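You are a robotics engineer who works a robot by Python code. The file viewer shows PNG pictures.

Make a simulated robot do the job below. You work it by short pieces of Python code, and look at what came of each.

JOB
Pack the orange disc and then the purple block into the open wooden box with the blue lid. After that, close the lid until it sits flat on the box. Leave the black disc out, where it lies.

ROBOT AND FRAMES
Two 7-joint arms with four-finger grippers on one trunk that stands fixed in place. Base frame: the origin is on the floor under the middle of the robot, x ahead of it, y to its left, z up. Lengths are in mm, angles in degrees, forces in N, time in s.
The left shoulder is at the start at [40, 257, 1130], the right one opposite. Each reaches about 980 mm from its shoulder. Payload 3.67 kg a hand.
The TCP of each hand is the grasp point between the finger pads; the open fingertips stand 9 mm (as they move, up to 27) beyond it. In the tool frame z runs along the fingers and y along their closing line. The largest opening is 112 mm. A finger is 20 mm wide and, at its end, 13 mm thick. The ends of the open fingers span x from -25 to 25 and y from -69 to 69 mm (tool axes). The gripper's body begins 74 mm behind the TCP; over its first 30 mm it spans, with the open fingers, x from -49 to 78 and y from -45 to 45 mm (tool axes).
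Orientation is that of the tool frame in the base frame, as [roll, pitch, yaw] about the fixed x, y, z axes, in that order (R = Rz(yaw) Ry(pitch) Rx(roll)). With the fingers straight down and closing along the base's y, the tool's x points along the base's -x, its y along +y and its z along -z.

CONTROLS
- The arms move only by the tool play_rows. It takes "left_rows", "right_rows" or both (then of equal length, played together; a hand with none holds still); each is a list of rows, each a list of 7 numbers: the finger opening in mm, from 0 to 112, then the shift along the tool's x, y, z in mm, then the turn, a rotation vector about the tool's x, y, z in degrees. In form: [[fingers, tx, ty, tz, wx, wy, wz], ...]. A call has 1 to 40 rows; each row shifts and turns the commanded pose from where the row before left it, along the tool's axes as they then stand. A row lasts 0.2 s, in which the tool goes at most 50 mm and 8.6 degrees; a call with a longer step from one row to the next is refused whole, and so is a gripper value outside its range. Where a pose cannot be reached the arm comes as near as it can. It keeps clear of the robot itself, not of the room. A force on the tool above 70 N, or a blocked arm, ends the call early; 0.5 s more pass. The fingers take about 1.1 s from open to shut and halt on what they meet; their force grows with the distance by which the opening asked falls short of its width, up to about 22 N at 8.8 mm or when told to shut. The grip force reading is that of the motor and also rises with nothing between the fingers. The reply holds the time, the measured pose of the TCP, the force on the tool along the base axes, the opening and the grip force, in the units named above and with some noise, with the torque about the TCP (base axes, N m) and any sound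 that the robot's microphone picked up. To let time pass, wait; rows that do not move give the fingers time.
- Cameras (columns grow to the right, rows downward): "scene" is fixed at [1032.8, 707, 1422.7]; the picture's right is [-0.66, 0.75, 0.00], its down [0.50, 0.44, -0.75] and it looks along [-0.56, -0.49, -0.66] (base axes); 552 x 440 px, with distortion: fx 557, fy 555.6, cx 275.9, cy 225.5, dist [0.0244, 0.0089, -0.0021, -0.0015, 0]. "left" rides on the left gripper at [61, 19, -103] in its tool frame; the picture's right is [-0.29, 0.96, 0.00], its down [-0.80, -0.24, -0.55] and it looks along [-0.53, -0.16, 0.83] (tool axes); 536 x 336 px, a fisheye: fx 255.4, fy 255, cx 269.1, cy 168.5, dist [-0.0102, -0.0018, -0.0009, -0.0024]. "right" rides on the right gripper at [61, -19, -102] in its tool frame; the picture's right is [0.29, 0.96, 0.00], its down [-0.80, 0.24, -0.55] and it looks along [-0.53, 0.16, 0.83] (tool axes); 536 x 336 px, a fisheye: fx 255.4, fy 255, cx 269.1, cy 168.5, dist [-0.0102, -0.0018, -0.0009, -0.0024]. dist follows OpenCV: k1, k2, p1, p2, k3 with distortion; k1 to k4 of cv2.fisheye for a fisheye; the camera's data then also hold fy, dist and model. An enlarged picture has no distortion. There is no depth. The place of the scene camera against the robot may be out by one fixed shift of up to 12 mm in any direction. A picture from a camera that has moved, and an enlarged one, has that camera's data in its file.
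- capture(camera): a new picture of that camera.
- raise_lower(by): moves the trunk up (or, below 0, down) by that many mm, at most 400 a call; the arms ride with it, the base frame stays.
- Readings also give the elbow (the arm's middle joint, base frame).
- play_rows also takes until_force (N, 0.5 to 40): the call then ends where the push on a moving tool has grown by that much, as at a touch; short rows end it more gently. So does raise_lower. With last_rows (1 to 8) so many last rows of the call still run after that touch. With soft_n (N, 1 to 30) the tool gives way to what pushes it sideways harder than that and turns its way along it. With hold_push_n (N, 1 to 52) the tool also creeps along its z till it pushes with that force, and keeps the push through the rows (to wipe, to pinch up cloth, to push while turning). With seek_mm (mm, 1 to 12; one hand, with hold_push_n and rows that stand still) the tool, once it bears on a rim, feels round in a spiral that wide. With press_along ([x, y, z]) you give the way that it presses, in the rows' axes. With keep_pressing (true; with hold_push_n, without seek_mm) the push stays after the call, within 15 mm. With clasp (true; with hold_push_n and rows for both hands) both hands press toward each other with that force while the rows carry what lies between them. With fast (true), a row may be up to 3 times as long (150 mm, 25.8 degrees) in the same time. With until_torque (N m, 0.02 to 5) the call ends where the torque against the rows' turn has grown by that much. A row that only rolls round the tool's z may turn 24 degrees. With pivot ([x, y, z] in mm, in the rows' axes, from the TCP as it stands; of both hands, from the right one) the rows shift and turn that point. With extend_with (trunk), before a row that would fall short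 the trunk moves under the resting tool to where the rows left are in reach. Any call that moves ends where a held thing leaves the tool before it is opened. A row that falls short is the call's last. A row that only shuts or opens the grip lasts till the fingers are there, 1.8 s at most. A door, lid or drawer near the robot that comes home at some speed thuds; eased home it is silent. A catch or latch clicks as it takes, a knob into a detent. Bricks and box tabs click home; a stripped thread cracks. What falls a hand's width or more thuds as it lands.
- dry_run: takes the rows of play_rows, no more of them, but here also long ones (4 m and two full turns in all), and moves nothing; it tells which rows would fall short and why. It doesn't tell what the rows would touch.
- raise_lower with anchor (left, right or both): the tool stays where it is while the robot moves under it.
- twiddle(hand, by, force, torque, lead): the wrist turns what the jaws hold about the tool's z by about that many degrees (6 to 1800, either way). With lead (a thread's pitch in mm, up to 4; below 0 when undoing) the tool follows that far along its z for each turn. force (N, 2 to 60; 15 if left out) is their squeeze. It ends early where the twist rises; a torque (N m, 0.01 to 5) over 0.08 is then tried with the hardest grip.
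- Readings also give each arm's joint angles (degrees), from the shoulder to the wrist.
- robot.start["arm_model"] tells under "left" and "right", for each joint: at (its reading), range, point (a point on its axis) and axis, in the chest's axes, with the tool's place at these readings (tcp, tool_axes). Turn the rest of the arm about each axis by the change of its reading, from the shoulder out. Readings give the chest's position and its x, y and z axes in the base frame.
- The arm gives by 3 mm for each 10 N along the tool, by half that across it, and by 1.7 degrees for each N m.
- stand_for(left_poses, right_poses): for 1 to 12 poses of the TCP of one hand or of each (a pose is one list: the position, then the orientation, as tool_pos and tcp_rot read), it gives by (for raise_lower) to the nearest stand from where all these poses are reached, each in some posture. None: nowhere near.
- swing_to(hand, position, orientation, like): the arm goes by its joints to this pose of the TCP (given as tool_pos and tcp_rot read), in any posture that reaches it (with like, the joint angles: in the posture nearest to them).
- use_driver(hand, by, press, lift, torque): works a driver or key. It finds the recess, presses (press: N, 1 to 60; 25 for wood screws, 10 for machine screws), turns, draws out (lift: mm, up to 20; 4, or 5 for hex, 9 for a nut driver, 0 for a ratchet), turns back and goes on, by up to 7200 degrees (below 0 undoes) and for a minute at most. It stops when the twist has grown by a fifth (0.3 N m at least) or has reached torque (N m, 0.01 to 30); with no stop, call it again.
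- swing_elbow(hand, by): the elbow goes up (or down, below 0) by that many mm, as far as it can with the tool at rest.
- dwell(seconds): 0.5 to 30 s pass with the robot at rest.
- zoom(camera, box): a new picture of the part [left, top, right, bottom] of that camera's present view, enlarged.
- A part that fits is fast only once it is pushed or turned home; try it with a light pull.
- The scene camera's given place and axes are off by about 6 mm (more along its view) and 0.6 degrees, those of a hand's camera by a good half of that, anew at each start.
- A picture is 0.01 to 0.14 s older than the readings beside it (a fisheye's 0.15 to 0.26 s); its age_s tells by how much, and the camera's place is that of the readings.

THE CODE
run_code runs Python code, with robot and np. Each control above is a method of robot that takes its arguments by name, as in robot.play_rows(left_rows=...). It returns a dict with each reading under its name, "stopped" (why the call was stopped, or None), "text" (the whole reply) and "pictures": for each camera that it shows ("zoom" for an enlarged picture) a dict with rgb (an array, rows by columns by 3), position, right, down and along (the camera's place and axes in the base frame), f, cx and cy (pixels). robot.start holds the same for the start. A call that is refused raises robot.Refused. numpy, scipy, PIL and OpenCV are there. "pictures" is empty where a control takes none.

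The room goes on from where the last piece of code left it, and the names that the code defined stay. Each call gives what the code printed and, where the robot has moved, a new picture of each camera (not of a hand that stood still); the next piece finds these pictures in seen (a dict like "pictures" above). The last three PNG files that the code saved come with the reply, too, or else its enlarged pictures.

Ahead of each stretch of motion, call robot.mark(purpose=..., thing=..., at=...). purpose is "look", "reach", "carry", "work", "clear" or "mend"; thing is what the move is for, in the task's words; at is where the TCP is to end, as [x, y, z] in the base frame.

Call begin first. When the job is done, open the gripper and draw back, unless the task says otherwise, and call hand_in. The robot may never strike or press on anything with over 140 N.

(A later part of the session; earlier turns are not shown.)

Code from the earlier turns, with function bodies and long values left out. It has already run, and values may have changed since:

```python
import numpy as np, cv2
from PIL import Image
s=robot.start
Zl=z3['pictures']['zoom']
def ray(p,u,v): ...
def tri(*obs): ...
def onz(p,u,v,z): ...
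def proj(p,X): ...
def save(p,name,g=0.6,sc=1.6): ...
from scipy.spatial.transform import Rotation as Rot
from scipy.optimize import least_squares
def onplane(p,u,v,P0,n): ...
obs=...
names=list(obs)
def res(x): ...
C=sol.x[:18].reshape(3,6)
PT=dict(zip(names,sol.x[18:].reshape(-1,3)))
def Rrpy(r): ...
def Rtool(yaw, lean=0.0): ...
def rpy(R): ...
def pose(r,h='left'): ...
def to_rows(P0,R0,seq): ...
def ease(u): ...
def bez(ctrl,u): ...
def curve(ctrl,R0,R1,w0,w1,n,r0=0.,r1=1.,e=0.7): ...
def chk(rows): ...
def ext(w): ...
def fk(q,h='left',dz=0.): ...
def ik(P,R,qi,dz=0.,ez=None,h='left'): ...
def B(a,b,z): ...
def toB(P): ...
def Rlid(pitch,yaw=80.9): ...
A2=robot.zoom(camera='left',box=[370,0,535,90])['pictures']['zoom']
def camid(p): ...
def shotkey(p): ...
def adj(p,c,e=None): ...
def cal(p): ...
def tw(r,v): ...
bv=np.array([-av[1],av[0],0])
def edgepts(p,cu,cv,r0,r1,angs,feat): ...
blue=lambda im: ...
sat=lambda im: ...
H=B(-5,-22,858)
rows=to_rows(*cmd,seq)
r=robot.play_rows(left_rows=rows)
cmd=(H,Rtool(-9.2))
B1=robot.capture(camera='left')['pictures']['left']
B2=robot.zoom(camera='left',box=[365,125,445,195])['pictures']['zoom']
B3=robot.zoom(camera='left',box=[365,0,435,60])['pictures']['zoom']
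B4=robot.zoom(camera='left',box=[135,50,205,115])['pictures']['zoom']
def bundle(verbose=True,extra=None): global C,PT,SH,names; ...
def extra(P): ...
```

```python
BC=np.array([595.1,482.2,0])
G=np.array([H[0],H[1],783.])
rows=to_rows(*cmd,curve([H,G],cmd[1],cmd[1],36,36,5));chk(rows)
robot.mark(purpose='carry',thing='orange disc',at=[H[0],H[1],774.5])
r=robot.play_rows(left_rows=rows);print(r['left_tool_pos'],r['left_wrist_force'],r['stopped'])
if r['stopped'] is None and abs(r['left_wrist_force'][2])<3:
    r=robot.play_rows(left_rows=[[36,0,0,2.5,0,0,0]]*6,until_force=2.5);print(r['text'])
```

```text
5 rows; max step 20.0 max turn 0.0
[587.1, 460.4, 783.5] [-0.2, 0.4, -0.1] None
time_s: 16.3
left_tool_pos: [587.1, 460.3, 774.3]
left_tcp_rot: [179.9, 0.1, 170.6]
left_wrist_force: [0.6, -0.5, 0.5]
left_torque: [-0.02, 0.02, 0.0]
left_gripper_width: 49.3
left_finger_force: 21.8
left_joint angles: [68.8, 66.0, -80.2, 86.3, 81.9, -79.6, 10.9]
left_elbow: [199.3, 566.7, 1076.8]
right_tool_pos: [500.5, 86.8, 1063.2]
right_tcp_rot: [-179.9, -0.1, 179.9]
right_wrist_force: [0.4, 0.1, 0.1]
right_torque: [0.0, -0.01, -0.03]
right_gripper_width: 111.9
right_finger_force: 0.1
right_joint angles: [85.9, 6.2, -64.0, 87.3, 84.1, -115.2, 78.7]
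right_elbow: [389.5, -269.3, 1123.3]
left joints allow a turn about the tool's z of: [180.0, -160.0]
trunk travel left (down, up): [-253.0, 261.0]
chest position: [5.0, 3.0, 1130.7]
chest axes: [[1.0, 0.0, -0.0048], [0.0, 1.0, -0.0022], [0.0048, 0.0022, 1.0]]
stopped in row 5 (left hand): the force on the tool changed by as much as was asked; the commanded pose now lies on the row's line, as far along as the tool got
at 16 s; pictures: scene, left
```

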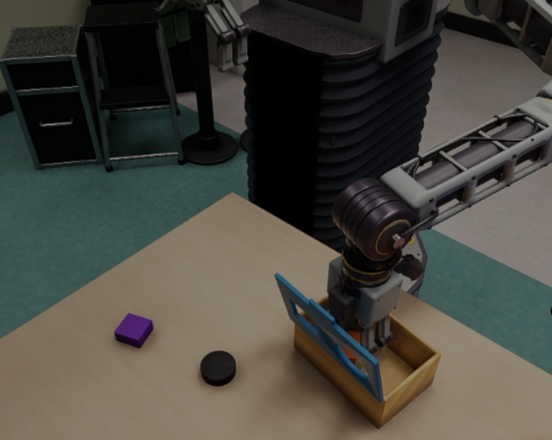

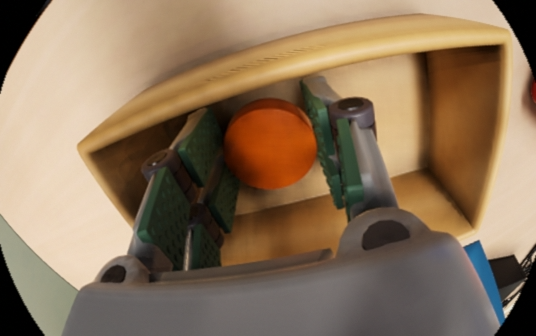

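```python
Pn=np.array([H[0],H[1],774.0]);Rn=cmd[1]
U=Pn+[0,0,78]
seq=[(Pn,Rn,58)]+curve([Pn,U],Rn,Rn,58,58,4,e=0.5)
rows1=to_rows(Pn,Rn,seq);chk(rows1)
Rb=Rtool(21,8);Gb=np.array([773.4,197.5,772.5]);Hb=Gb-Rb.apply([0,0,45])
seq2=curve([U,U+[0,0,35],B(-10,-150,900),B(120,-245,900),Hb-Rb.apply([0,0,45]),Hb],Rn,Rb,58,62,14,r0=0.25,r1=0.95)
print([toB(p).tolist() for p,_,_ in seq2])
rows2=to_rows(U,Rn,seq2);chk(rows2)
d=robot.dry_run(left_rows=rows1+rows2+[[62,0,0,45,0,0,0]]);print(d['text'])
```

```text
5 rows; max step 23.2 max turn 0.0
[[-4.1, -27.4, 862.5], [-2.0, -43.3, 872.4], [3.8, -66.0, 879.9], [14.4, -92.9, 885.2], [29.9, -121.6, 888.3], [50.2, -150.2, 889.2], [74.4, -177.2, 887.8], [101.3, -201.3, 883.9], [129.3, -221.4, 877.5], [156.7, -237.0, 868.5], [181.4, -247.9, 856.9], [200.8, -254.0, 843.0], [212.5, -256.0, 828.4], [216.1, -255.7, 817.1]]
14 rows; max step 36.3 max turn 4.1
every row is in reach
at 16 s; pictures: scene
```

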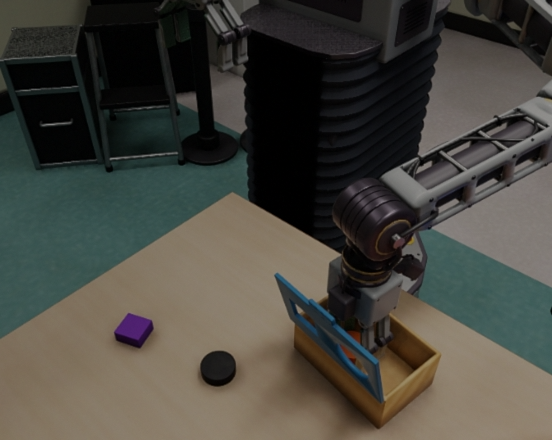

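```python
seq2=curve([U,U+[0,0,35],B(-25,-190,900),B(110,-255,900),Hb-Rb.apply([0,0,45]),Hb],Rn,Rb,58,62,14,r0=0.25,r1=0.95)
rows2=to_rows(U,Rn,seq2);chk(rows2)
robot.mark(purpose='clear',thing='orange disc',at=U.round(1).tolist())
r=robot.play_rows(left_rows=rows1);print(r['left_tool_pos'],r['left_wrist_force'],r['left_gripper_width'],r['stopped'])
r5=r;Bp=r['pictures']
if r['stopped'] is None:
    robot.mark(purpose='reach',thing='purple block',at=Gb.tolist())
    r=robot.play_rows(left_rows=rows2);print(r['text']);r6=r
    cmd=(Hb,Rb)
    A7=robot.zoom(camera='left',box=[205,50,335,180])['pictures']['zoom']
    print([proj(cal(A7),PT[n]).round(1) for n in('p1','p2','p3','p4')])
    if 'left' in Bp:Image.fromarray(Bp['left']['rgb']).save('bp.png')
    save(A7,'a7.png',0.8,1)
```

```text
14 rows; max step 37.4 max turn 4.1
[586.3, 460.3, 850.8] [-0.4, 0.0, -1.3] 58.1 None
time_s: 21.4
left_tool_pos: [766.4, 197.1, 817.8]
left_tcp_rot: [-179.9, 8.1, -159.0]
left_wrist_force: [0.2, -0.9, 0.1]
left_torque: [0.01, 0.03, 0.01]
left_gripper_width: 61.8
left_finger_force: 0.0
left_joint angles: [77.3, 21.9, -79.3, 52.9, 70.5, -82.2, 51.7]
left_elbow: [371.3, 359.5, 1065.0]
right_tool_pos: [500.3, 86.8, 1063.4]
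right_tcp_rot: [-179.9, -0.1, 179.9]
right_wrist_force: [-0.7, -1.0, 0.2]
right_torque: [0.01, 0.02, -0.02]
right_gripper_width: 111.9
right_finger_force: 0.0
right_joint angles: [85.8, 6.1, -64.2, 87.4, 84.0, -115.1, 78.9]
right_elbow: [392.1, -267.2, 1123.5]
left joints allow a turn about the tool's z of: [220.0, -120.0]
trunk travel left (down, up): [-253.0, 261.0]
chest position: [6.7, 1.8, 1134.5]
chest axes: [[1.0, -0.0001, -0.0056], [0.0, 1.0, -0.0011], [0.0056, 0.0011, 1.0]]
[array([106.6, 231.5]), array([336.1, 159.9]), array([385.8, 352. ]), array([183.8, 407.1])]
at 21 s; pictures: scene, left, a7.png
```

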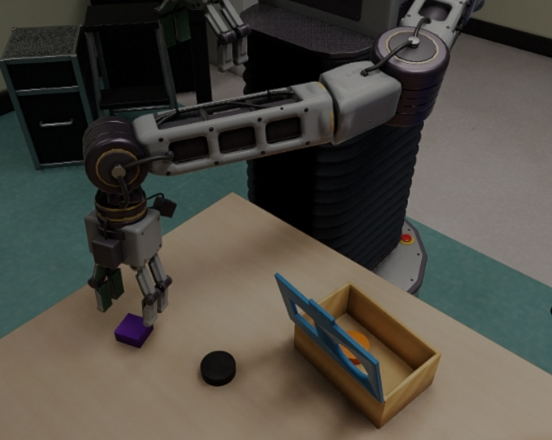

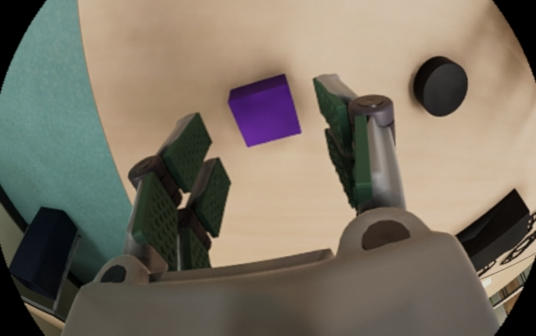

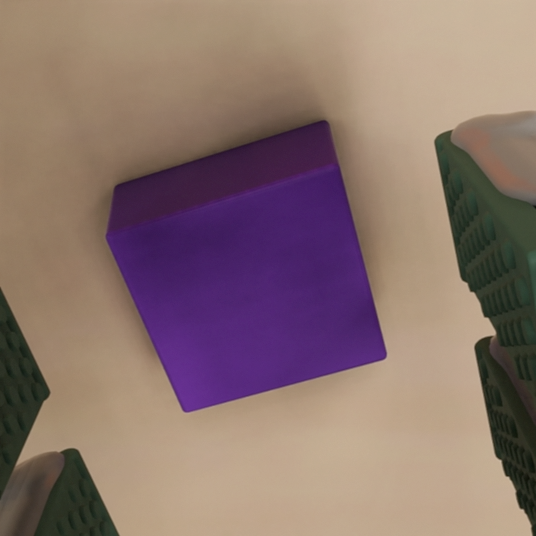

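```python
for n,(u,v) in dict(p1=(106,235),p2=(339,165),p3=(387,358),p4=(184,412),pb1=(115,186),pb2=(328,120)).items():obs[n].append((A7,u,v))
seq=curve([Hb,Gb],Rb,Rb,62,54,4)+[(Gb,Rb,27)]
rows=to_rows(*cmd,seq);chk(rows)
robot.mark(purpose='reach',thing='purple block',at=Gb.tolist())
r=robot.play_rows(left_rows=rows);print(r['text']);r7=r;cmd=(Gb,Rb)
Sc4=robot.zoom(camera='scene',box=[85,275,185,365])['pictures']['zoom'];save(Sc4,'sc4.png',0.6,1.5)
bundle(extra=extra)
```

```text
5 rows; max step 14.2 max turn 0.0
time_s: 23.3
left_tool_pos: [772.7, 196.2, 771.7]
left_tcp_rot: [-179.9, 7.7, -159.0]
left_wrist_force: [0.6, 0.6, -0.8]
left_torque: [-0.03, 0.01, 0.03]
left_gripper_width: 41.3
left_finger_force: 22.0
left_joint angles: [74.4, 18.6, -79.1, 46.3, 69.4, -78.4, 49.0]
left_elbow: [372.5, 340.3, 1048.8]
right_tool_pos: [500.5, 86.6, 1063.3]
right_tcp_rot: [-179.9, -0.1, 179.9]
right_wrist_force: [-0.9, 0.4, 0.4]
right_torque: [0.0, 0.0, 0.04]
right_gripper_width: 111.9
right_finger_force: 0.0
right_joint angles: [85.8, 6.1, -64.2, 87.4, 84.0, -115.1, 78.9]
right_elbow: [392.1, -267.2, 1123.5]
left joints allow a turn about the tool's z of: [220.0, -120.0]
trunk travel left (down, up): [-253.0, 261.0]
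chest position: [6.8, 1.7, 1134.5]
chest axes: [[1.0, 0.0, -0.0058], [0.0, 1.0, -0.0009], [0.0058, 0.0009, 1.0]]
[[-1.15  0.65  9.25  0.44 -0.07 -0.43]
 [-0.42  1.06 -0.02 -0.12 -0.01  0.18]
 [ 1.96  0.28 -0.06 -0.04  0.38  0.08]]
[array([ 0.43, -0.37, -0.5 ,  0.04,  0.09, -0.02]), array([-0.49,  0.58, -0.86, -0.12, -0.01, -0.01]), array([ 0.55, -0.09,  1.31,  0.11, -0.01,  0.06]), array([-0.59,  0.63, -0.2 , -0.11, -0.09,  0.08]), array([-0.  , -0.5 ,  0.41,  0.03,  0.01, -0.05])]
rNR [528.2 408.2 810.1] [-54.3 -83.7 810.1]
rNL [554.9 573.5 810.3] [-54.3  83.7 810.3]
rFL [661.7 556.6 810.2] [ 53.8  84.1 810.2]
bNL [554.4 573.3 740.4] [-54.8  83.4 740.4]
bNR [528.  409.4 740.4] [-54.6 -82.6 740.4]
lR [666.1 384.9 918.4] [ 85.6 -84.7 918.4]
lL [692.6 551.7 918.9] [ 85.2  84.2 918.9]
lRo [670.5 383.9 917.4] [ 90.2 -85.  917.4]
lLo [697.2 551.7 917.7] [ 89.7  84.9 917.7]
tR [679.9 449.  929.7] [ 89.  -19.2 929.7]
tL [686.3 487.4 930. ] [ 89.1  19.7 930. ]
or [689.1 190.9 755.6] [ 139.4 -272.6  755.6]
p1 [764.7 173.  760.5] [ 216.9 -278.1  760.5]
p2 [750.  210.7 761. ] [ 196.4 -243.3  761. ]
p3 [786.7 224.6 760.6] [ 230.3 -223.6  760.6]
p4 [801.3 186.7 760.3] [ 250.8 -258.7  760.3]
pb2 [750.3 210.7 741.2] [ 196.6 -243.2  741.2]
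pb3 [786.3 224.8 741.2] [ 229.9 -223.5  741.2]
rFR [634.8 390.9 810. ] [ 53.8 -83.8 810. ]
bFR [635.1 392.2 741.8] [ 53.8 -82.4 741.8]
pb1 [764.7 172.8 741.1] [ 216.9 -278.3  741.1]
f1 [706.5 148.9 802.8] [ 163.3 -311.2  802.8]
f2 [687.2 152.1 802.5] [ 143.7 -311.2  802.5]
flFL [655.3 551.8 749. ] [ 48.3  78.4 749. ]
hL [660.7 539.6 813.3] [ 55.6  67.1 813.3]
hR [639.7 407.1 811.8] [ 56.  -67.  811.8]
lbL [665.3 556.8 813.8] [ 57.3  84.8 813.8]
lbR [638.4 389.4 814.1] [ 57.6 -84.7 814.1]
rms 0.5338786070008222
at 23 s; pictures: scene, left, sc4.png
```

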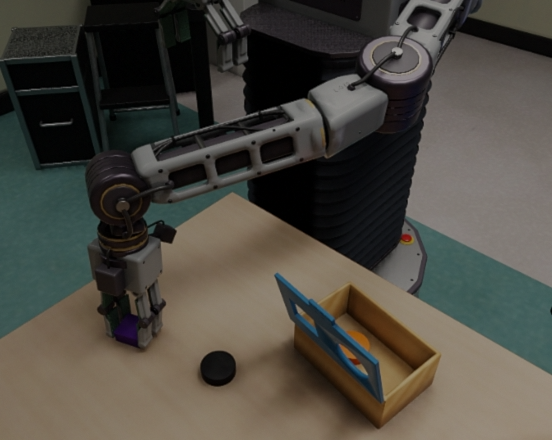

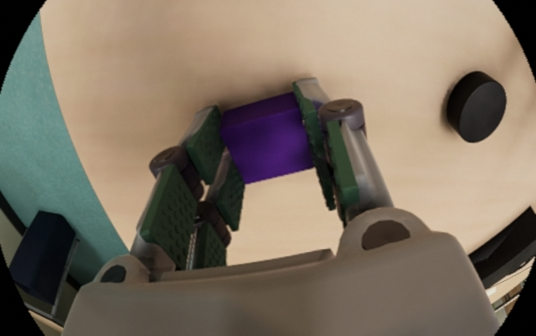

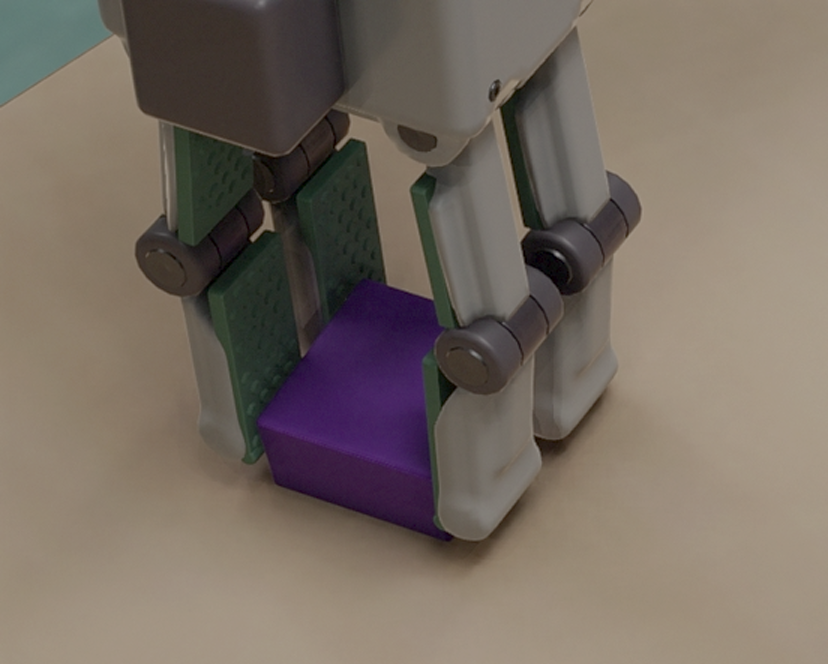

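```python
BC=np.array([594.9,482.3,0])
Rp=Rtool(80.8,8);Hp=B(0,38,862)
seq=curve([Gb,Gb+[-8,-3,130],B(20,-260,910),B(-25,-140,895),B(0,-20,885),Hp],Rb,Rp,27,27,17,r0=0.1,r1=0.9)
print([toB(p).tolist() for p,_,_ in seq])
rows=to_rows(*cmd,seq);chk(rows)
d=robot.dry_run(left_rows=rows+to_rows(Hp,Rp,[(B(0,38,776),Rp,27)]));print(d['text'])
```

```text
[[220.4, -253.0, 784.5], [215.6, -253.5, 802.1], [204.7, -253.6, 823.1], [186.0, -252.2, 844.3], [160.2, -247.8, 862.7], [129.5, -239.0, 877.1], [97.0, -224.3, 887.0], [65.7, -202.9, 892.6], [38.9, -175.1, 894.4], [18.9, -142.4, 893.3], [6.2, -107.7, 890.3], [-0.3, -73.6, 886.1], [-2.6, -42.0, 881.3], [-2.4, -14.1, 876.2], [-1.2, 9.1, 871.0], [-0.3, 26.7, 866.0], [-0.0, 38.0, 862.0]]
17 rows; max step 38.7 max turn 5.7
every row is in reach
at 23 s; pictures: scene
```

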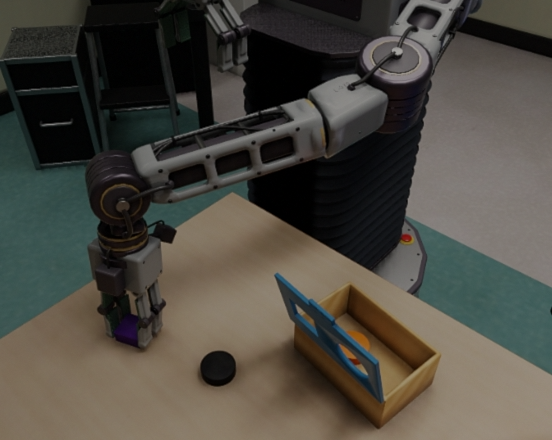

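```python
robot.mark(purpose='carry',thing='purple block',at=B(0,38,777.5).round(1).tolist())
r=robot.play_rows(left_rows=rows);print(r['text']);r8=r;cmd=(Hp,Rp)
D1=robot.capture(camera='left')['pictures']['left']
im=cv2.resize(D1['rgb'],None,fx=2.5,fy=2.5,interpolation=cv2.INTER_CUBIC)
for n in('rNR','rNL','rFL','rFR','lR','lL','tR','tL','hL','hR','lbL'):
    q=proj(cal(D1),PT[n]);print(n,q.round());cv2.circle(im,tuple(((q+.5)*2.5).astype(int).tolist()),3,(255,0,0),-1)
Image.fromarray(im).save('d1.png');print(toB(r['left_tool_pos']))
```

```text
time_s: 27.1
left_tool_pos: [601.9, 520.9, 861.4]
left_tcp_rot: [179.9, 7.8, -99.1]
left_wrist_force: [-1.3, 0.3, -0.5]
left_torque: [-0.01, -0.04, 0.03]
left_gripper_width: 41.3
left_finger_force: 21.8
left_joint angles: [73.1, 67.3, -74.3, 84.5, 75.5, -90.3, 97.3]
left_elbow: [202.3, 569.0, 1095.8]
right_tool_pos: [500.5, 86.9, 1063.3]
right_tcp_rot: [-179.9, -0.1, 179.9]
right_wrist_force: [0.0, 1.0, 0.2]
right_torque: [0.01, 0.02, 0.02]
right_gripper_width: 111.9
right_finger_force: 0.0
right_joint angles: [85.8, 6.3, -64.1, 87.5, 84.0, -115.1, 78.8]
right_elbow: [394.3, -267.7, 1122.8]
left joints allow a turn about the tool's z of: [270.0, -70.0]
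trunk travel left (down, up): [-253.0, 261.0]
chest position: [6.0, 1.3, 1133.7]
chest axes: [[1.0, 0.0, -0.005], [0.0, 1.0, -0.0025], [0.005, 0.0025, 1.0]]
rNR [ 296. -106.]
rNL [353. 139.]
rFL [215. 175.]
rFR [110. -34.]
lR [-57.  68.]
lL [153. 314.]
tR [-12. 222.]
tL [ 55. 281.]
hL [203. 162.]
hR [114. -10.]
lbL [211. 180.]
[  0.7  39.2 861.4]
at 27 s; pictures: scene, left, d1.png
```

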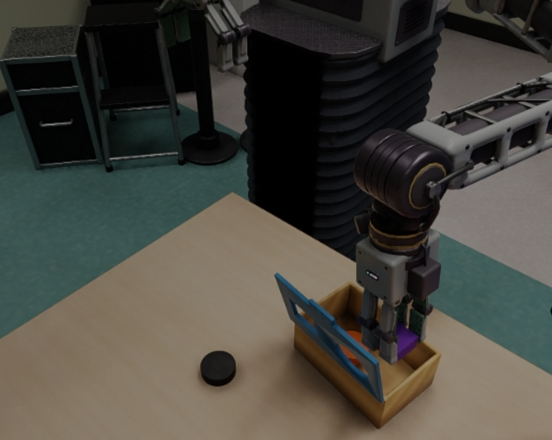

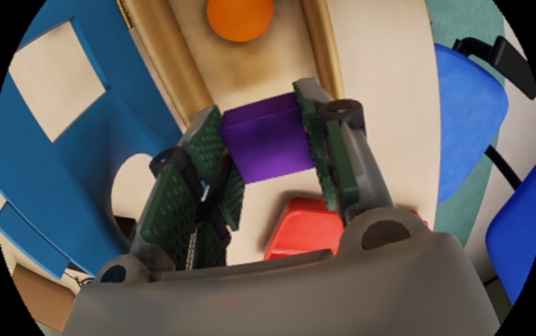

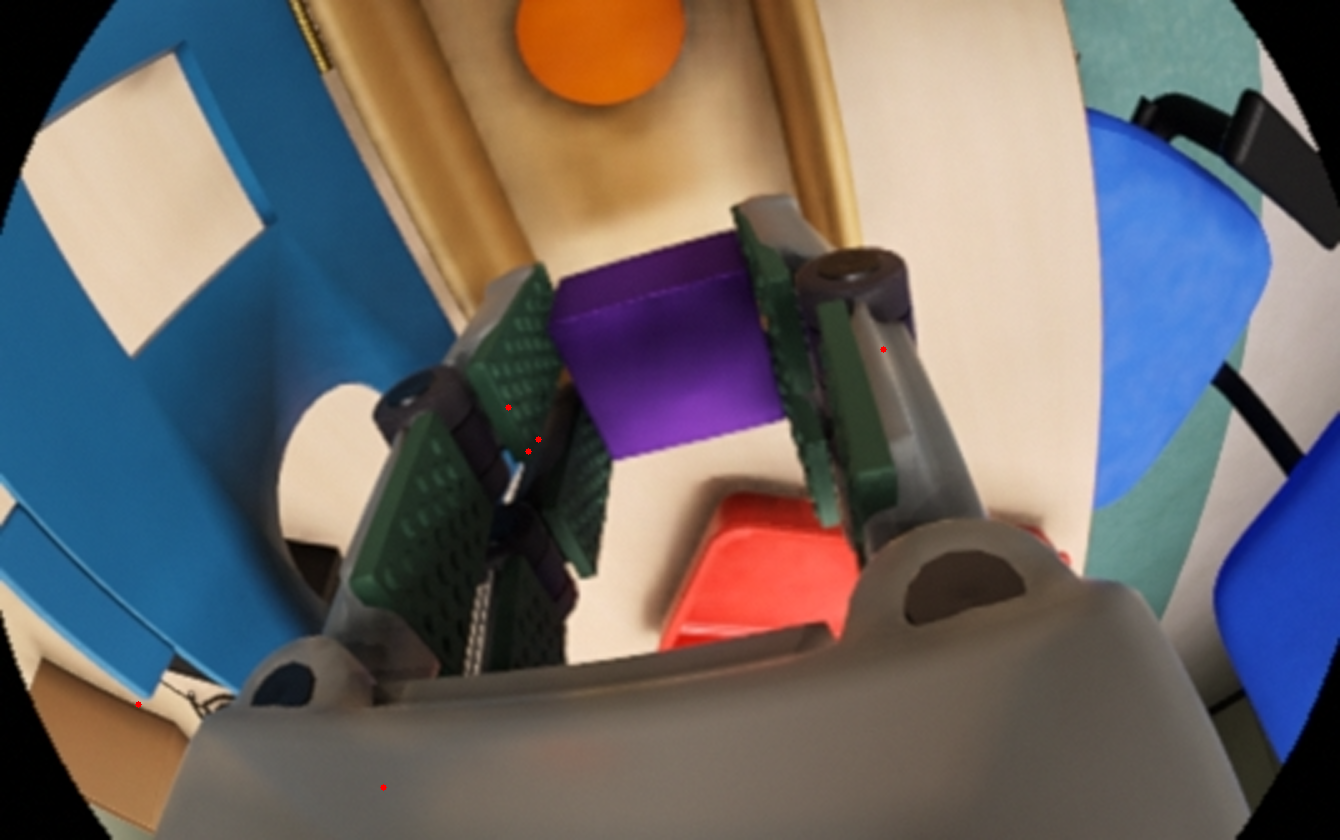

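```python
Dc=cal(D1)
print('near rim outer',[toB(onz(Dc,u/2.5-.5,v/2.5-.5,809)) for u,v in [(818,2),(845,130),(861,245)]])
print('far rim outer',[toB(onz(Dc,u/2.5-.5,v/2.5-.5,809)) for u,v in [(335,72),(400,195),(468,322)]])
print('disc edge',[toB(onz(Dc,u/2.5-.5,v/2.5-.5,761.5)) for u,v in [(600,105),(517,35),(686,20)]])
D2=robot.zoom(camera='left',box=[0,185,115,300])['pictures']['zoom']
D3=robot.zoom(camera='left',box=[0,0,150,150])['pictures']['zoom']
Sc5=robot.zoom(camera='scene',box=[290,285,360,345])['pictures']['zoom']
save(D2,'d2.png',0.8,2);save(D3,'d3.png',0.8,1.5);save(Sc5,'sc5.png',0.55,2)
```

```text
near rim outer [array([-52.7, -15.8, 809. ]), array([-52.6,  16.4, 809. ]), array([-51.6,  48.6, 809. ])]
far rim outer [array([ 56.5, -38.9, 809. ]), array([ 55.5,  -2.4, 809. ]), array([ 55.6,  38.5, 809. ])]
disc edge [array([  7.1,   4.1, 761.5]), array([ 22.7, -25.7, 761.5]), array([-24.9, -13.8, 761.5])]
at 27 s; pictures: d2.png, d3.png, sc5.png
```

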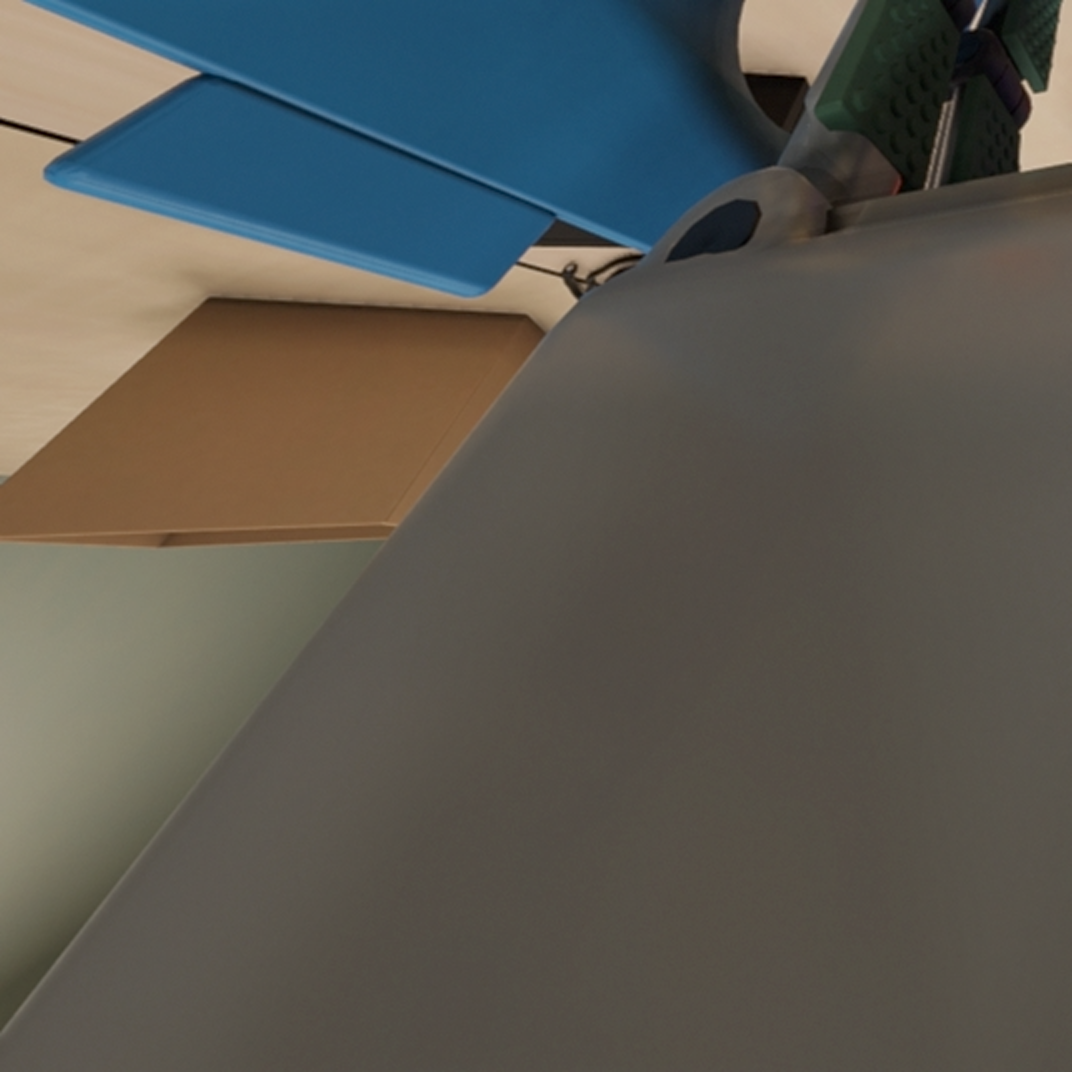

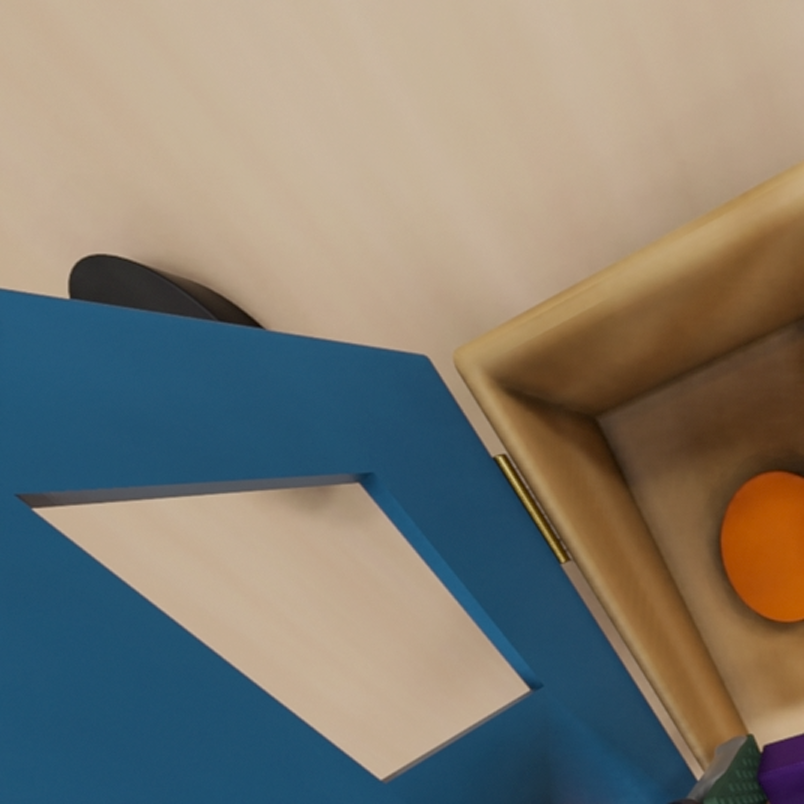

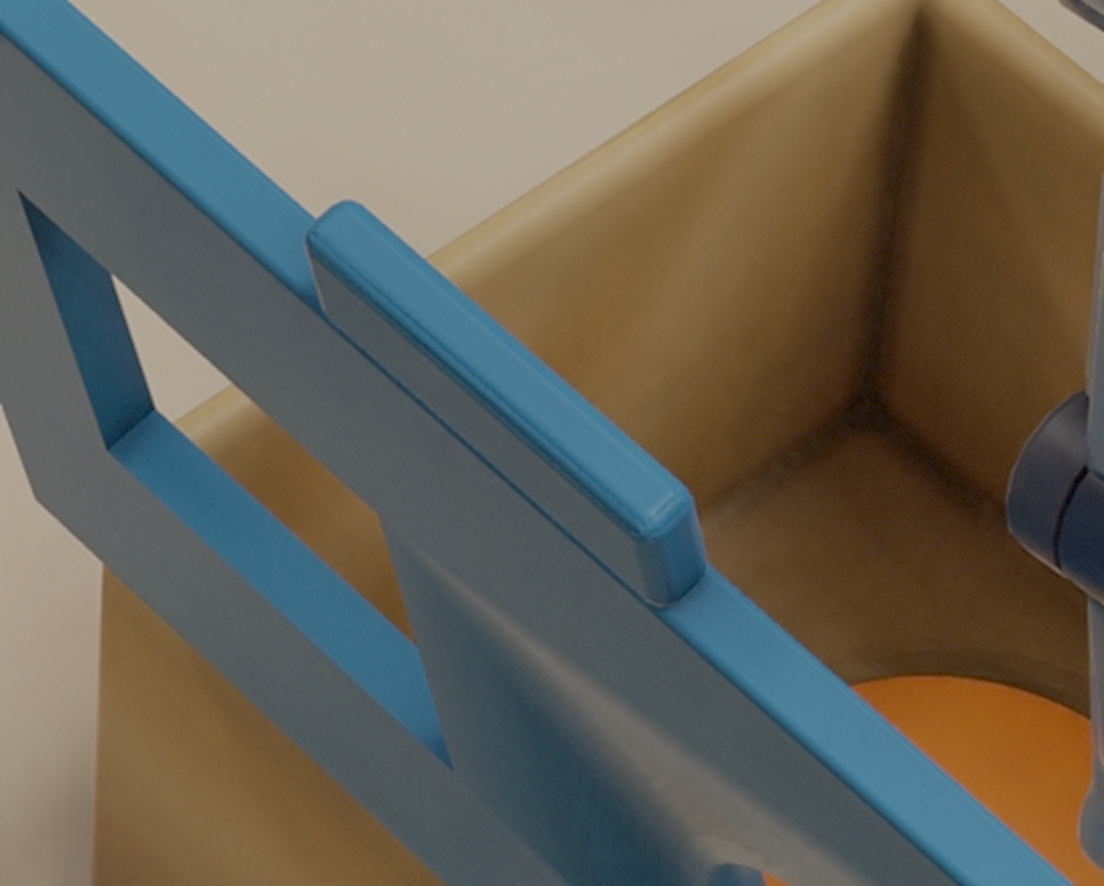

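```python
print('block top corners',[toB(onz(Dc,u/2.5-.5,v/2.5-.5,850.2)) for u,v in [(549,325),(748,268),(787,420),(612,461)]])
G=B(0.8,38,786)
rows=to_rows(*cmd,curve([Hp,B(0.8,38,840),G],Rp,Rp,27,27,6));chk(rows)
robot.mark(purpose='carry',thing='purple block',at=B(0.8,38,777.5).round(1).tolist())
r=robot.play_rows(left_rows=rows);print(toB(r['left_tool_pos']),r['left_wrist_force'],r['stopped'])
if r['stopped'] is None and np.linalg.norm(r['left_wrist_force'])<3:
    dn=Rp.inv().apply([0,0,-2.5]).tolist()
    r=robot.play_rows(left_rows=[[27,*dn,0,0,0]]*6,until_force=2.5);print(r['text']);print(toB(r['left_tool_pos']))
r9=r
```

```text
block top corners [array([ 19.7,  24.6, 850.2]), array([-20.2,  24.5, 850.2]), array([-20.4,  64.3, 850.2]), array([ 20.8,  63.5, 850.2])]
6 rows; max step 16.6 max turn 0.0
[  0.1  38.3 785.7] [-0.6, -0.5, 0.2] None
time_s: 30.2
left_tool_pos: [601.9, 521.2, 780.0]
left_tcp_rot: [180.0, 7.9, -99.0]
left_wrist_force: [-0.1, -0.2, 0.3]
left_torque: [0.03, 0.0, 0.0]
left_gripper_width: 41.3
left_finger_force: 21.9
left_joint angles: [66.0, 65.1, -75.6, 81.2, 73.1, -82.0, 97.7]
left_elbow: [204.2, 562.0, 1068.0]
right_tool_pos: [500.6, 86.8, 1063.2]
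right_tcp_rot: [-179.9, -0.1, 179.9]
right_wrist_force: [0.4, -0.6, -1.1]
right_torque: [0.0, 0.02, -0.01]
right_gripper_width: 111.9
right_finger_force: 0.1
right_joint angles: [85.8, 6.3, -64.1, 87.4, 84.0, -115.1, 78.7]
right_elbow: [394.3, -267.7, 1122.8]
left joints allow a turn about the tool's z of: [270.0, -70.0]
trunk travel left (down, up): [-254.0, 260.0]
chest position: [5.9, 1.1, 1133.7]
chest axes: [[1.0, 0.0, -0.0049], [0.0, 1.0, -0.0023], [0.0049, 0.0023, 1.0]]
stopped in row 5 (left hand): the force on the tool changed by as much as was asked; the commanded pose now lies on the row's line, as far along as the tool got
[  0.7  39.5 780. ]
at 30 s; pictures: scene, left
```

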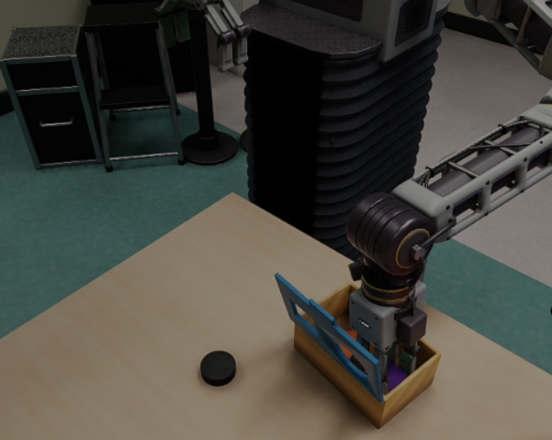

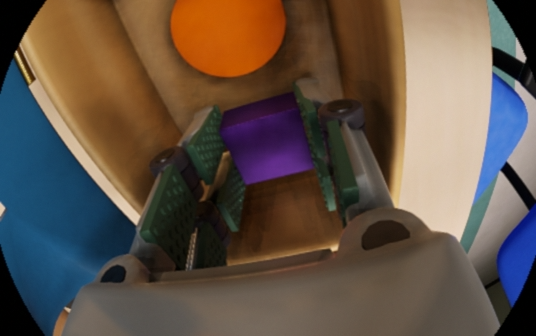

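```python
obs['tR']=[(Zl,237,479),(Sc5,352/2,202/2),(D2,47/2,178/2)]
obs['tL']=[(Zl,313,473),(Sc5,691/2,493/2),(D2,482/2,296/2)]
obs['tbL']=[(Zl,311,453),(Sc5,706/2,568/2),(D2,555/2,216/2)]
obs['tbR']=[(Zl,235,460),(D2,205/2,75/2)]
obs['rFR'].append((D3,456/1.5,356/1.5));obs['lbR'].append((D3,427/1.5,356/1.5));obs['hR'].append((D3,500/1.5,456/1.5))
bundle(verbose=False,extra=extra)
print(C.round(2));print([v.round(2) for v in SH.values()])
for n in('rNR','rNL','rFL','rFR','lR','lL','lRo','lLo','tR','tL','tbR','tbL','hL','hR','lbL','lbR','bNL','pb2','f1','f2'):print(n,toB(PT[n]))
print('tab outer',toB(onplane(cal(Sc5),645/2,532/2,PT['tL'],bv)),toB(onplane(cal(Sc5),660/2,606/2,PT['tbL'],bv)))
Dc=cal(D1);P,R=pose(r8)
for (u,v),y in (((540,264),-20.65),((733,208),20.65),((596,573),-20.65),((838,524),20.65)):
    print(R.inv().apply(onplane(Dc,u/2.5-.5,v/2.5-.5,tw(r8,[0,y,0]),R.apply([0,1,0]))-P).round(1))
F1=robot.zoom(camera='left',box=[190,65,340,135])['pictures']['zoom'];save(F1,'f1.png',0.7,2)
```

```text
[[-0.4   3.08  7.27  0.56 -0.02 -0.44]
 [ 0.93  0.6  -0.95 -0.05 -0.05  0.18]
 [ 2.77  0.17 -0.08 -0.02  0.43  0.11]]
[array([ 0.59, -0.45, -0.41,  0.01,  0.14,  0.  ]), array([-0.31,  0.23, -0.5 , -0.1 ,  0.  , -0.01]), array([ 0.09,  0.38, -1.62,  0.05, -0.05, -0.03]), array([ 0.49, -0.2 ,  1.84,  0.11, -0.01,  0.06]), array([-0.76,  0.39, -0.09, -0.09, -0.11,  0.08]), array([ 0.07, -0.24,  0.85,  0.  ,  0.02, -0.04])]
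rNR [-54.8 -82.2 809.7]
rNL [-54.7  85.6 809.8]
rFL [ 53.6  85.9 809.7]
rFR [ 53.3 -82.2 809.4]
lR [ 85.5 -83.1 918.1]
lL [ 85.2  86.1 918.4]
lRo [ 90.  -83.4 917. ]
lLo [ 89.7  86.8 917.1]
tR [ 88.7 -17.5 929.9]
tL [ 88.4  20.8 929.8]
tbR [ 85.9 -18.  919.2]
tbL [ 85.8  21.  919.1]
hL [ 55.4  68.9 812.8]
hR [ 56.  -65.2 811.3]
lbL [ 57.1  86.6 813.3]
lbR [ 57.4 -82.8 813.2]
bNL [-55.3  85.3 739.9]
pb2 [ 196.3 -242.   740.6]
f1 [ 163.  -310.2  802.4]
f2 [ 143.3 -310.2  802. ]
tab outer [ 93.2  20.8 929.2] [ 90.8  21.  918.7]
[ 24.2 -20.7  27.6]
[  65.6   20.7 -125.2]
[-24.5 -20.7 -19.4]
[  64.8   20.7 -109.9]
at 30 s; pictures: f1.png
```

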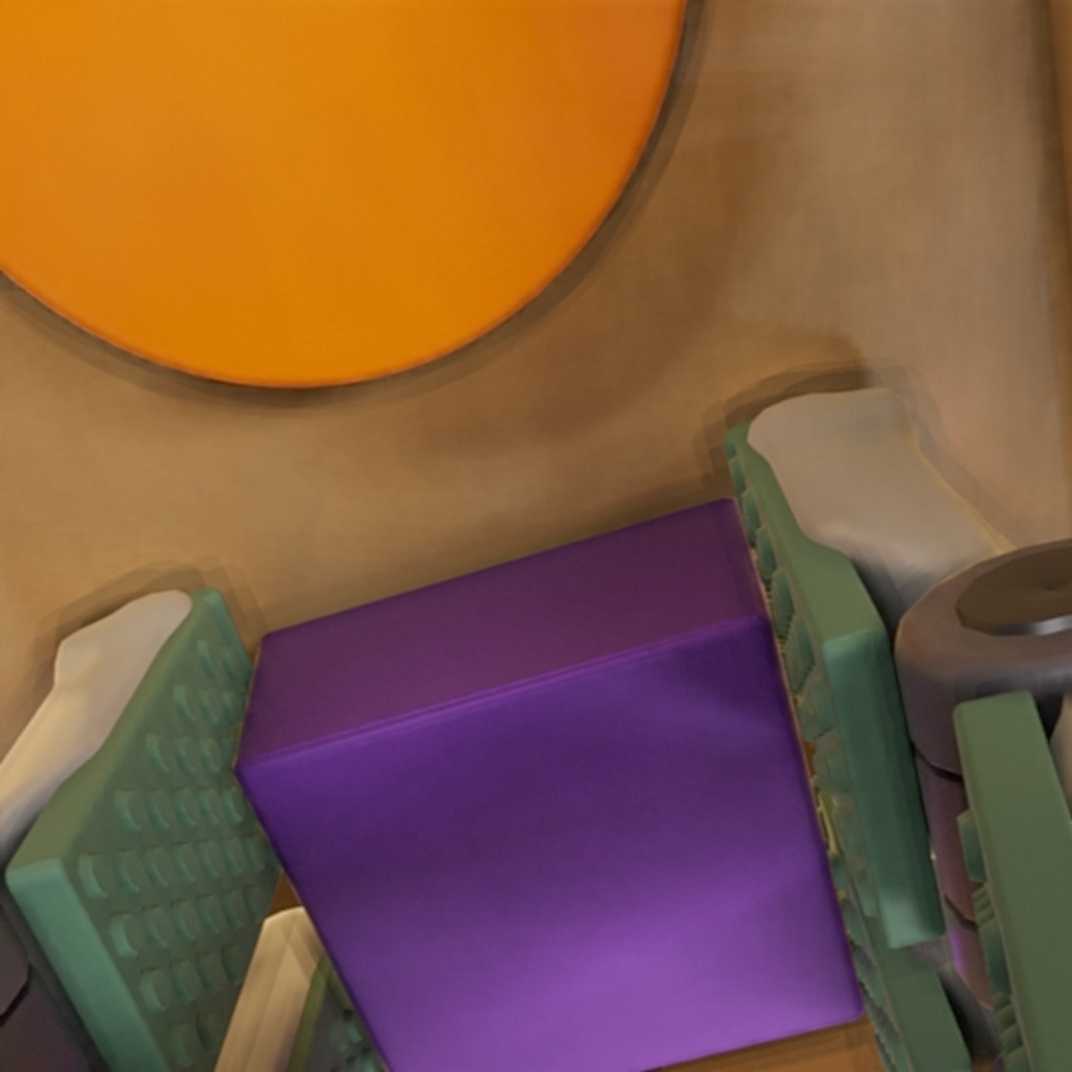

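```python
def tipz(p,r,uv1,uv2,w):
    P,R=pose(r);out=[]
    for z in (0,5,10,20,25,30):
        a=[R.inv().apply(onplane(p,*uv,tw(r,[0,0,z]),R.apply([0,0,1]))-P) for uv in(uv1,uv2)]
        out.append((z,round(float(np.linalg.norm(a[0]-a[1])),1)))
    return out
print(tipz(cal(F1),r9,(111,296),(363,216),41.3))
print(tipz(cal(s['pictures']['left']),s,(150,139),(371,74),112))
PIV=np.array([56.6,811.0]);BMID=1.6;EXT=24.5
def un(th):t=np.radians(th);return np.array([-np.cos(t),np.sin(t)]),np.array([np.sin(t),np.cos(t)])
u,n=un(105)
for k in('tR','tL','lR','lL','lRo','lbL'):
    d=toB(PT[k])[[0,2]]-PIV;print(k,round(d@u,1),round(d@n,1))
def cage(th,phi,d):
    u,n=un(th);M=PIV+123*u+2*n;z=np.array([np.sin(np.radians(phi)),-np.cos(np.radians(phi))])
    return M-(EXT-d)*z
def cpose(th,phi,d):
    c=cage(th,phi,d);return B(c[0],BMID,c[1]),Rot.from_rotvec(-bv*np.radians(phi))*Rtool(80.8)
def rng(c,phi,w,ex):
    z=np.array([np.sin(np.radians(phi)),-np.cos(np.radians(phi))]);m=np.array([-z[1],z[0]])
    ok=[]
    for th in np.arange(-8,115,.1):
        u,n=un(th);pts=np.array([PIV+a*u+b*n for a in np.arange(80,123.1,.5) for b in(-1,5)])-c
        Z=pts@z;Y=pts@m;ins=Z<ex
        if ins.any() and (np.abs(Y[ins])<w/2).all() and np.linalg.norm(pts[-1])<45:ok.append((th,ex-Z[-2]))
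    tip=c+ex*z-w/2*m
    return (round(ok[0][0],1),round(ok[-1][0],1),round(ok[0][1],1),tip.round(1)) if ok else None
def sched(th):
    f=(105-th)/105;return -3+55*f,12-3*f
for th in (105,90,75,60,45,30,15,6,3,0):
    phi,d=sched(th);c=cage(th,phi,d);print(th,round(phi),c.round(1),rng(c,phi,18,22.5),rng(c,phi,18,26.5))
```

```text
[(0, 33.4), (5, 35.0), (10, 36.6), (20, 39.8), (25, 41.4), (30, 43.0)]
[(0, 107.8), (5, 113.0), (10, 118.1), (20, 128.4), (25, 133.5), (30, 138.7)]
tR 123.2 0.2
tL 123.0 -0.0
lR 110.9 0.2
lL 111.1 -0.2
lRo 111.0 4.8
lbL 2.4 -0.1
105 -3 [ 91.  941.8] (np.float64(103.1), np.float64(107.9), np.float64(11.4), array([ 80.9, 919.8])) (np.float64(103.5), np.float64(107.9), np.float64(15.2), array([ 80.6, 915.8]))
90 5 [ 57.5 946.9] (np.float64(87.4), np.float64(92.8), np.float64(10.1), array([ 50.4, 923.7])) (np.float64(87.5), np.float64(92.8), np.float64(14.1), array([ 50.8, 919.7]))
75 13 [ 23.8 943.4] (np.float64(72.2), np.float64(77.7), np.float64(8.6), array([ 19.9, 919.4])) (np.float64(72.2), np.float64(77.7), np.float64(12.6), array([ 20.8, 915.5]))
60 21 [ -8.  931.4] (np.float64(57.2), np.float64(62.2), np.float64(7.0), array([ -8.5, 907.2])) (np.float64(57.2), np.float64(62.0), np.float64(11.0), array([ -7.1, 903.5]))
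45 28 [-35.7 911.9] (np.float64(42.0), np.float64(46.7), np.float64(5.4), array([-32.9, 887.8])) (np.float64(42.0), np.float64(46.1), np.float64(9.4), array([-31. , 884.3]))
30 36 [-57.6 886. ] (np.float64(26.8), np.float64(31.1), np.float64(3.7), array([-51.5, 862.6])) (np.float64(26.8), np.float64(30.3), np.float64(7.7), array([-49.2, 859.3]))
15 44 [-72.2 855.6] (np.float64(8.7), np.float64(15.5), np.float64(-1.8), array([-63. , 833.2])) (np.float64(11.5), np.float64(14.4), np.float64(5.8), array([-60.2, 830.3]))
6 49 [-77.1 835.9] (np.float64(-0.6), np.float64(6.1), np.float64(-3.4), array([-66. , 814.4])) (np.float64(2.2), np.float64(4.9), np.float64(4.5), array([-63. , 811.7]))
3 50 [-78.  829.3] (np.float64(-3.7), np.float64(3.0), np.float64(-4.0), array([-66.4, 808. ])) (np.float64(-3.7), np.float64(1.8), np.float64(-0.0), array([-63.3, 805.4]))
0 52 [-78.6 822.5] (np.float64(-6.5), np.float64(-0.1), np.float64(-4.1), array([-66.4, 801.6])) (np.float64(-6.8), np.float64(-1.3), np.float64(-0.6), array([-63.3, 799.1]))
at 30 s; pictures: none, as the robot has not moved
```

```python
PIV=np.array([56.8,811.0]);EXT=24.7;W=20
def sched(th,pe=56):
    f=(102-th)/102;return -3+(pe+3)*f,11-3.8*min(f,1)
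def cage(th,phi,e):
    u,n=un(th);dl=np.radians(max(0,(90-th)-phi))
    E=PIV+(123-e)*u+(-0.7-e*np.tan(dl))*n
    z=np.array([np.sin(np.radians(phi)),-np.cos(np.radians(phi))]);m=np.array([-z[1],z[0]])
    return E-EXT*z+W/2*m
fl=lambda t:None if t is None else [np.round(x,1).tolist() for x in t]
for th in (102,90,75,60,45,30,15,6,3,0):
    phi,d=sched(th);c=cage(th,phi,d);print(th,round(phi),c.round(1),fl(rng(c,phi,W,22.7)),fl(rng(c,phi,W,26.7)))
Pn=B(0.8,38,779.0);U=Pn+[0,0,85]
rowsA=to_rows(Pn,Rp,[(Pn,Rp,47)]+curve([Pn,U],Rp,Rp,47,47,4,e=0.5));chk(rowsA)
Pt,Rt=cpose(102,*sched(102));Ht=Pt-Rt.apply([0,0,26])
seqB=curve([U,U+[0,0,90],B(15,15,1010),B(88,2,1010),Ht],Rp,Rt,47,W,9,r0=0.1,r1=0.9)
print([toB(p).tolist() for p,_,_ in seqB])
rowsB=to_rows(U,Rp,seqB);chk(rowsB)
for pe in (56,50):
    arc=[(*cpose(th,*sched(th,pe)),W) for th in np.linspace(102,-2,16)]
    d=robot.dry_run(left_rows=rowsA+rowsB+to_rows(Ht,Rt,arc));print(pe,d['text'])
```

```text
102 -3 [ 90.7 944.8] [102.0, 108.0, 8.9, [79.5, 922.7]] [102.3, 108.0, 12.8, [79.3, 918.7]]
90 4 [ 64.4 948.8] [90.1, 96.4, 8.5, [56.0, 925.4]] [90.3, 96.4, 12.5, [56.2, 921.5]]
75 13 [ 30.8 946.2] [75.2, 81.6, 8.0, [26.0, 921.8]] [75.2, 81.6, 12.0, [26.9, 917.9]]
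60 21 [ -1.5 934.9] [60.2, 66.5, 7.6, [-2.6, 910.1]] [60.2, 66.4, 11.6, [-1.1, 906.4]]
45 30 [-29.8 915.9] [45.2, 51.0, 7.2, [-27.1, 891.2]] [45.2, 50.7, 11.2, [-25.1, 887.8]]
30 39 [-52.1 890.5] [30.2, 35.4, 7.0, [-45.7, 866.5]] [30.2, 34.8, 11.0, [-43.2, 863.4]]
15 47 [-67.1 860.3] [15.2, 19.6, 6.8, [-57.2, 837.6]] [15.2, 18.9, 10.8, [-54.3, 834.9]]
6 53 [-72.2 840.8] [6.2, 10.2, 6.8, [-60.3, 819.1]] [6.2, 9.2, 10.8, [-57.1, 816.6]]
3 54 [-73.2 834.2] [3.2, 7.1, 6.8, [-60.6, 812.8]] [3.2, 6.0, 10.8, [-57.4, 810.5]]
0 56 [-73.9 827.5] [0.2, 3.8, 6.8, [-60.7, 806.6]] [0.2, 2.7, 10.8, [-57.3, 804.3]]
5 rows; max step 25.2 max turn 0.0
[[0.9, 37.8, 875.8], [1.7, 36.9, 895.9], [4.4, 34.3, 921.7], [11.4, 29.2, 950.1], [25.5, 21.6, 976.2], [48.1, 12.8, 992.7], [72.7, 5.6, 993.5], [88.3, 2.2, 981.9], [92.0, 1.6, 970.8]]
9 rows; max step 30.7 max turn 1.5
56 every row is in reach
50 every row is in reach
at 30 s; pictures: scene
```

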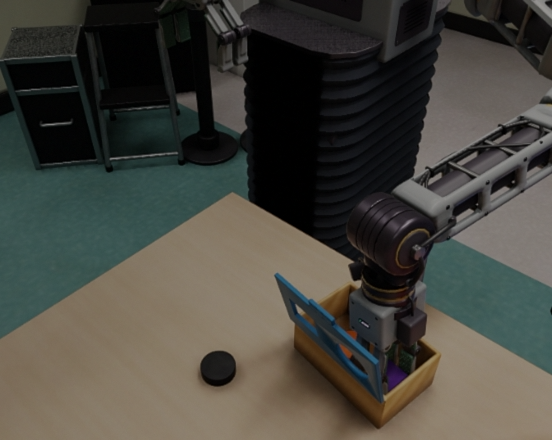

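```python
for uv in [(470,110),(445,50),(505,100)]:print('seat',onz(D1,*uv,480))
for uv in [(488,240),(530,175),(510,305)]:print('back',[onz(D1,*uv,z).tolist() for z in (600,750,850)])
D4=robot.capture(camera='left')['pictures']['left']
Image.fromarray(cv2.resize(D4['rgb'],None,fx=2,fy=2)).save('d4.png')
print(tri((D1,486,241),(D4,498,273)))
q=np.array(r9['left_joint angles'])
for th in np.linspace(102,-2,9):
    P,R=cpose(th,*sched(th));q,e=ik(P,R,q,4,1060);print(round(th),q.round(),fk(q,dz=4)[2][3].round(),fk(q,dz=4)[2][5].round())
```

```text
seat [157.7 899.8 480. ]
seat [235.4 702.4 480. ]
seat [ -4.4 918.6 480. ]
back [[-8.1, 1599.9, 600.0], [236.6, 1114.6, 750.0], [399.8, 791.1, 850.0]]
back [[-118.0, 1200.2, 600.0], [173.2, 883.8, 750.0], [367.3, 672.9, 850.0]]
back [[-14175.4, 31201.0, 600.0], [-7942.8, 18204.7, 750.0], [-3787.8, 9540.5, 850.0]]
(array([304.1, 999. , 785.6]), [2.9, 2.9])
102 [  70.   42.  -44.   58.   59. -111.   86.] [ 309.  474. 1061.] [ 696.  467. 1166.]
89 [  66.   54.  -47.   74.   69. -103.   93.] [ 257.  526. 1060.] [ 639.  477. 1170.]
76 [ 58.  64. -43.  87.  74. -94.  96.] [ 202.  562. 1060.] [ 582.  486. 1163.]
63 [ 43.  72. -32.  98.  75. -84.  99.] [ 146.  586. 1060.] [ 527.  495. 1147.]
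50 [ 13.  77.  -7. 107.  75. -73. 100.] [  90.  598. 1060.] [ 475.  503. 1120.]
37 [-24.  77.  24. 114.  73. -60. 100.] [  39.  602. 1059.] [ 429.  511. 1085.]
24 [-46.  73.  40. 118.  70. -47. 100.] [  -2.  599. 1059.] [ 390.  517. 1043.]
11 [-57.  70.  43. 119.  65. -33. 101.] [ -29.  595. 1060.] [360. 522. 995.]
-2 [-61.  69.  39. 118.  55. -18. 107.] [ -39.  593. 1060.] [338. 525. 943.]
at 30 s; pictures: d4.png
```

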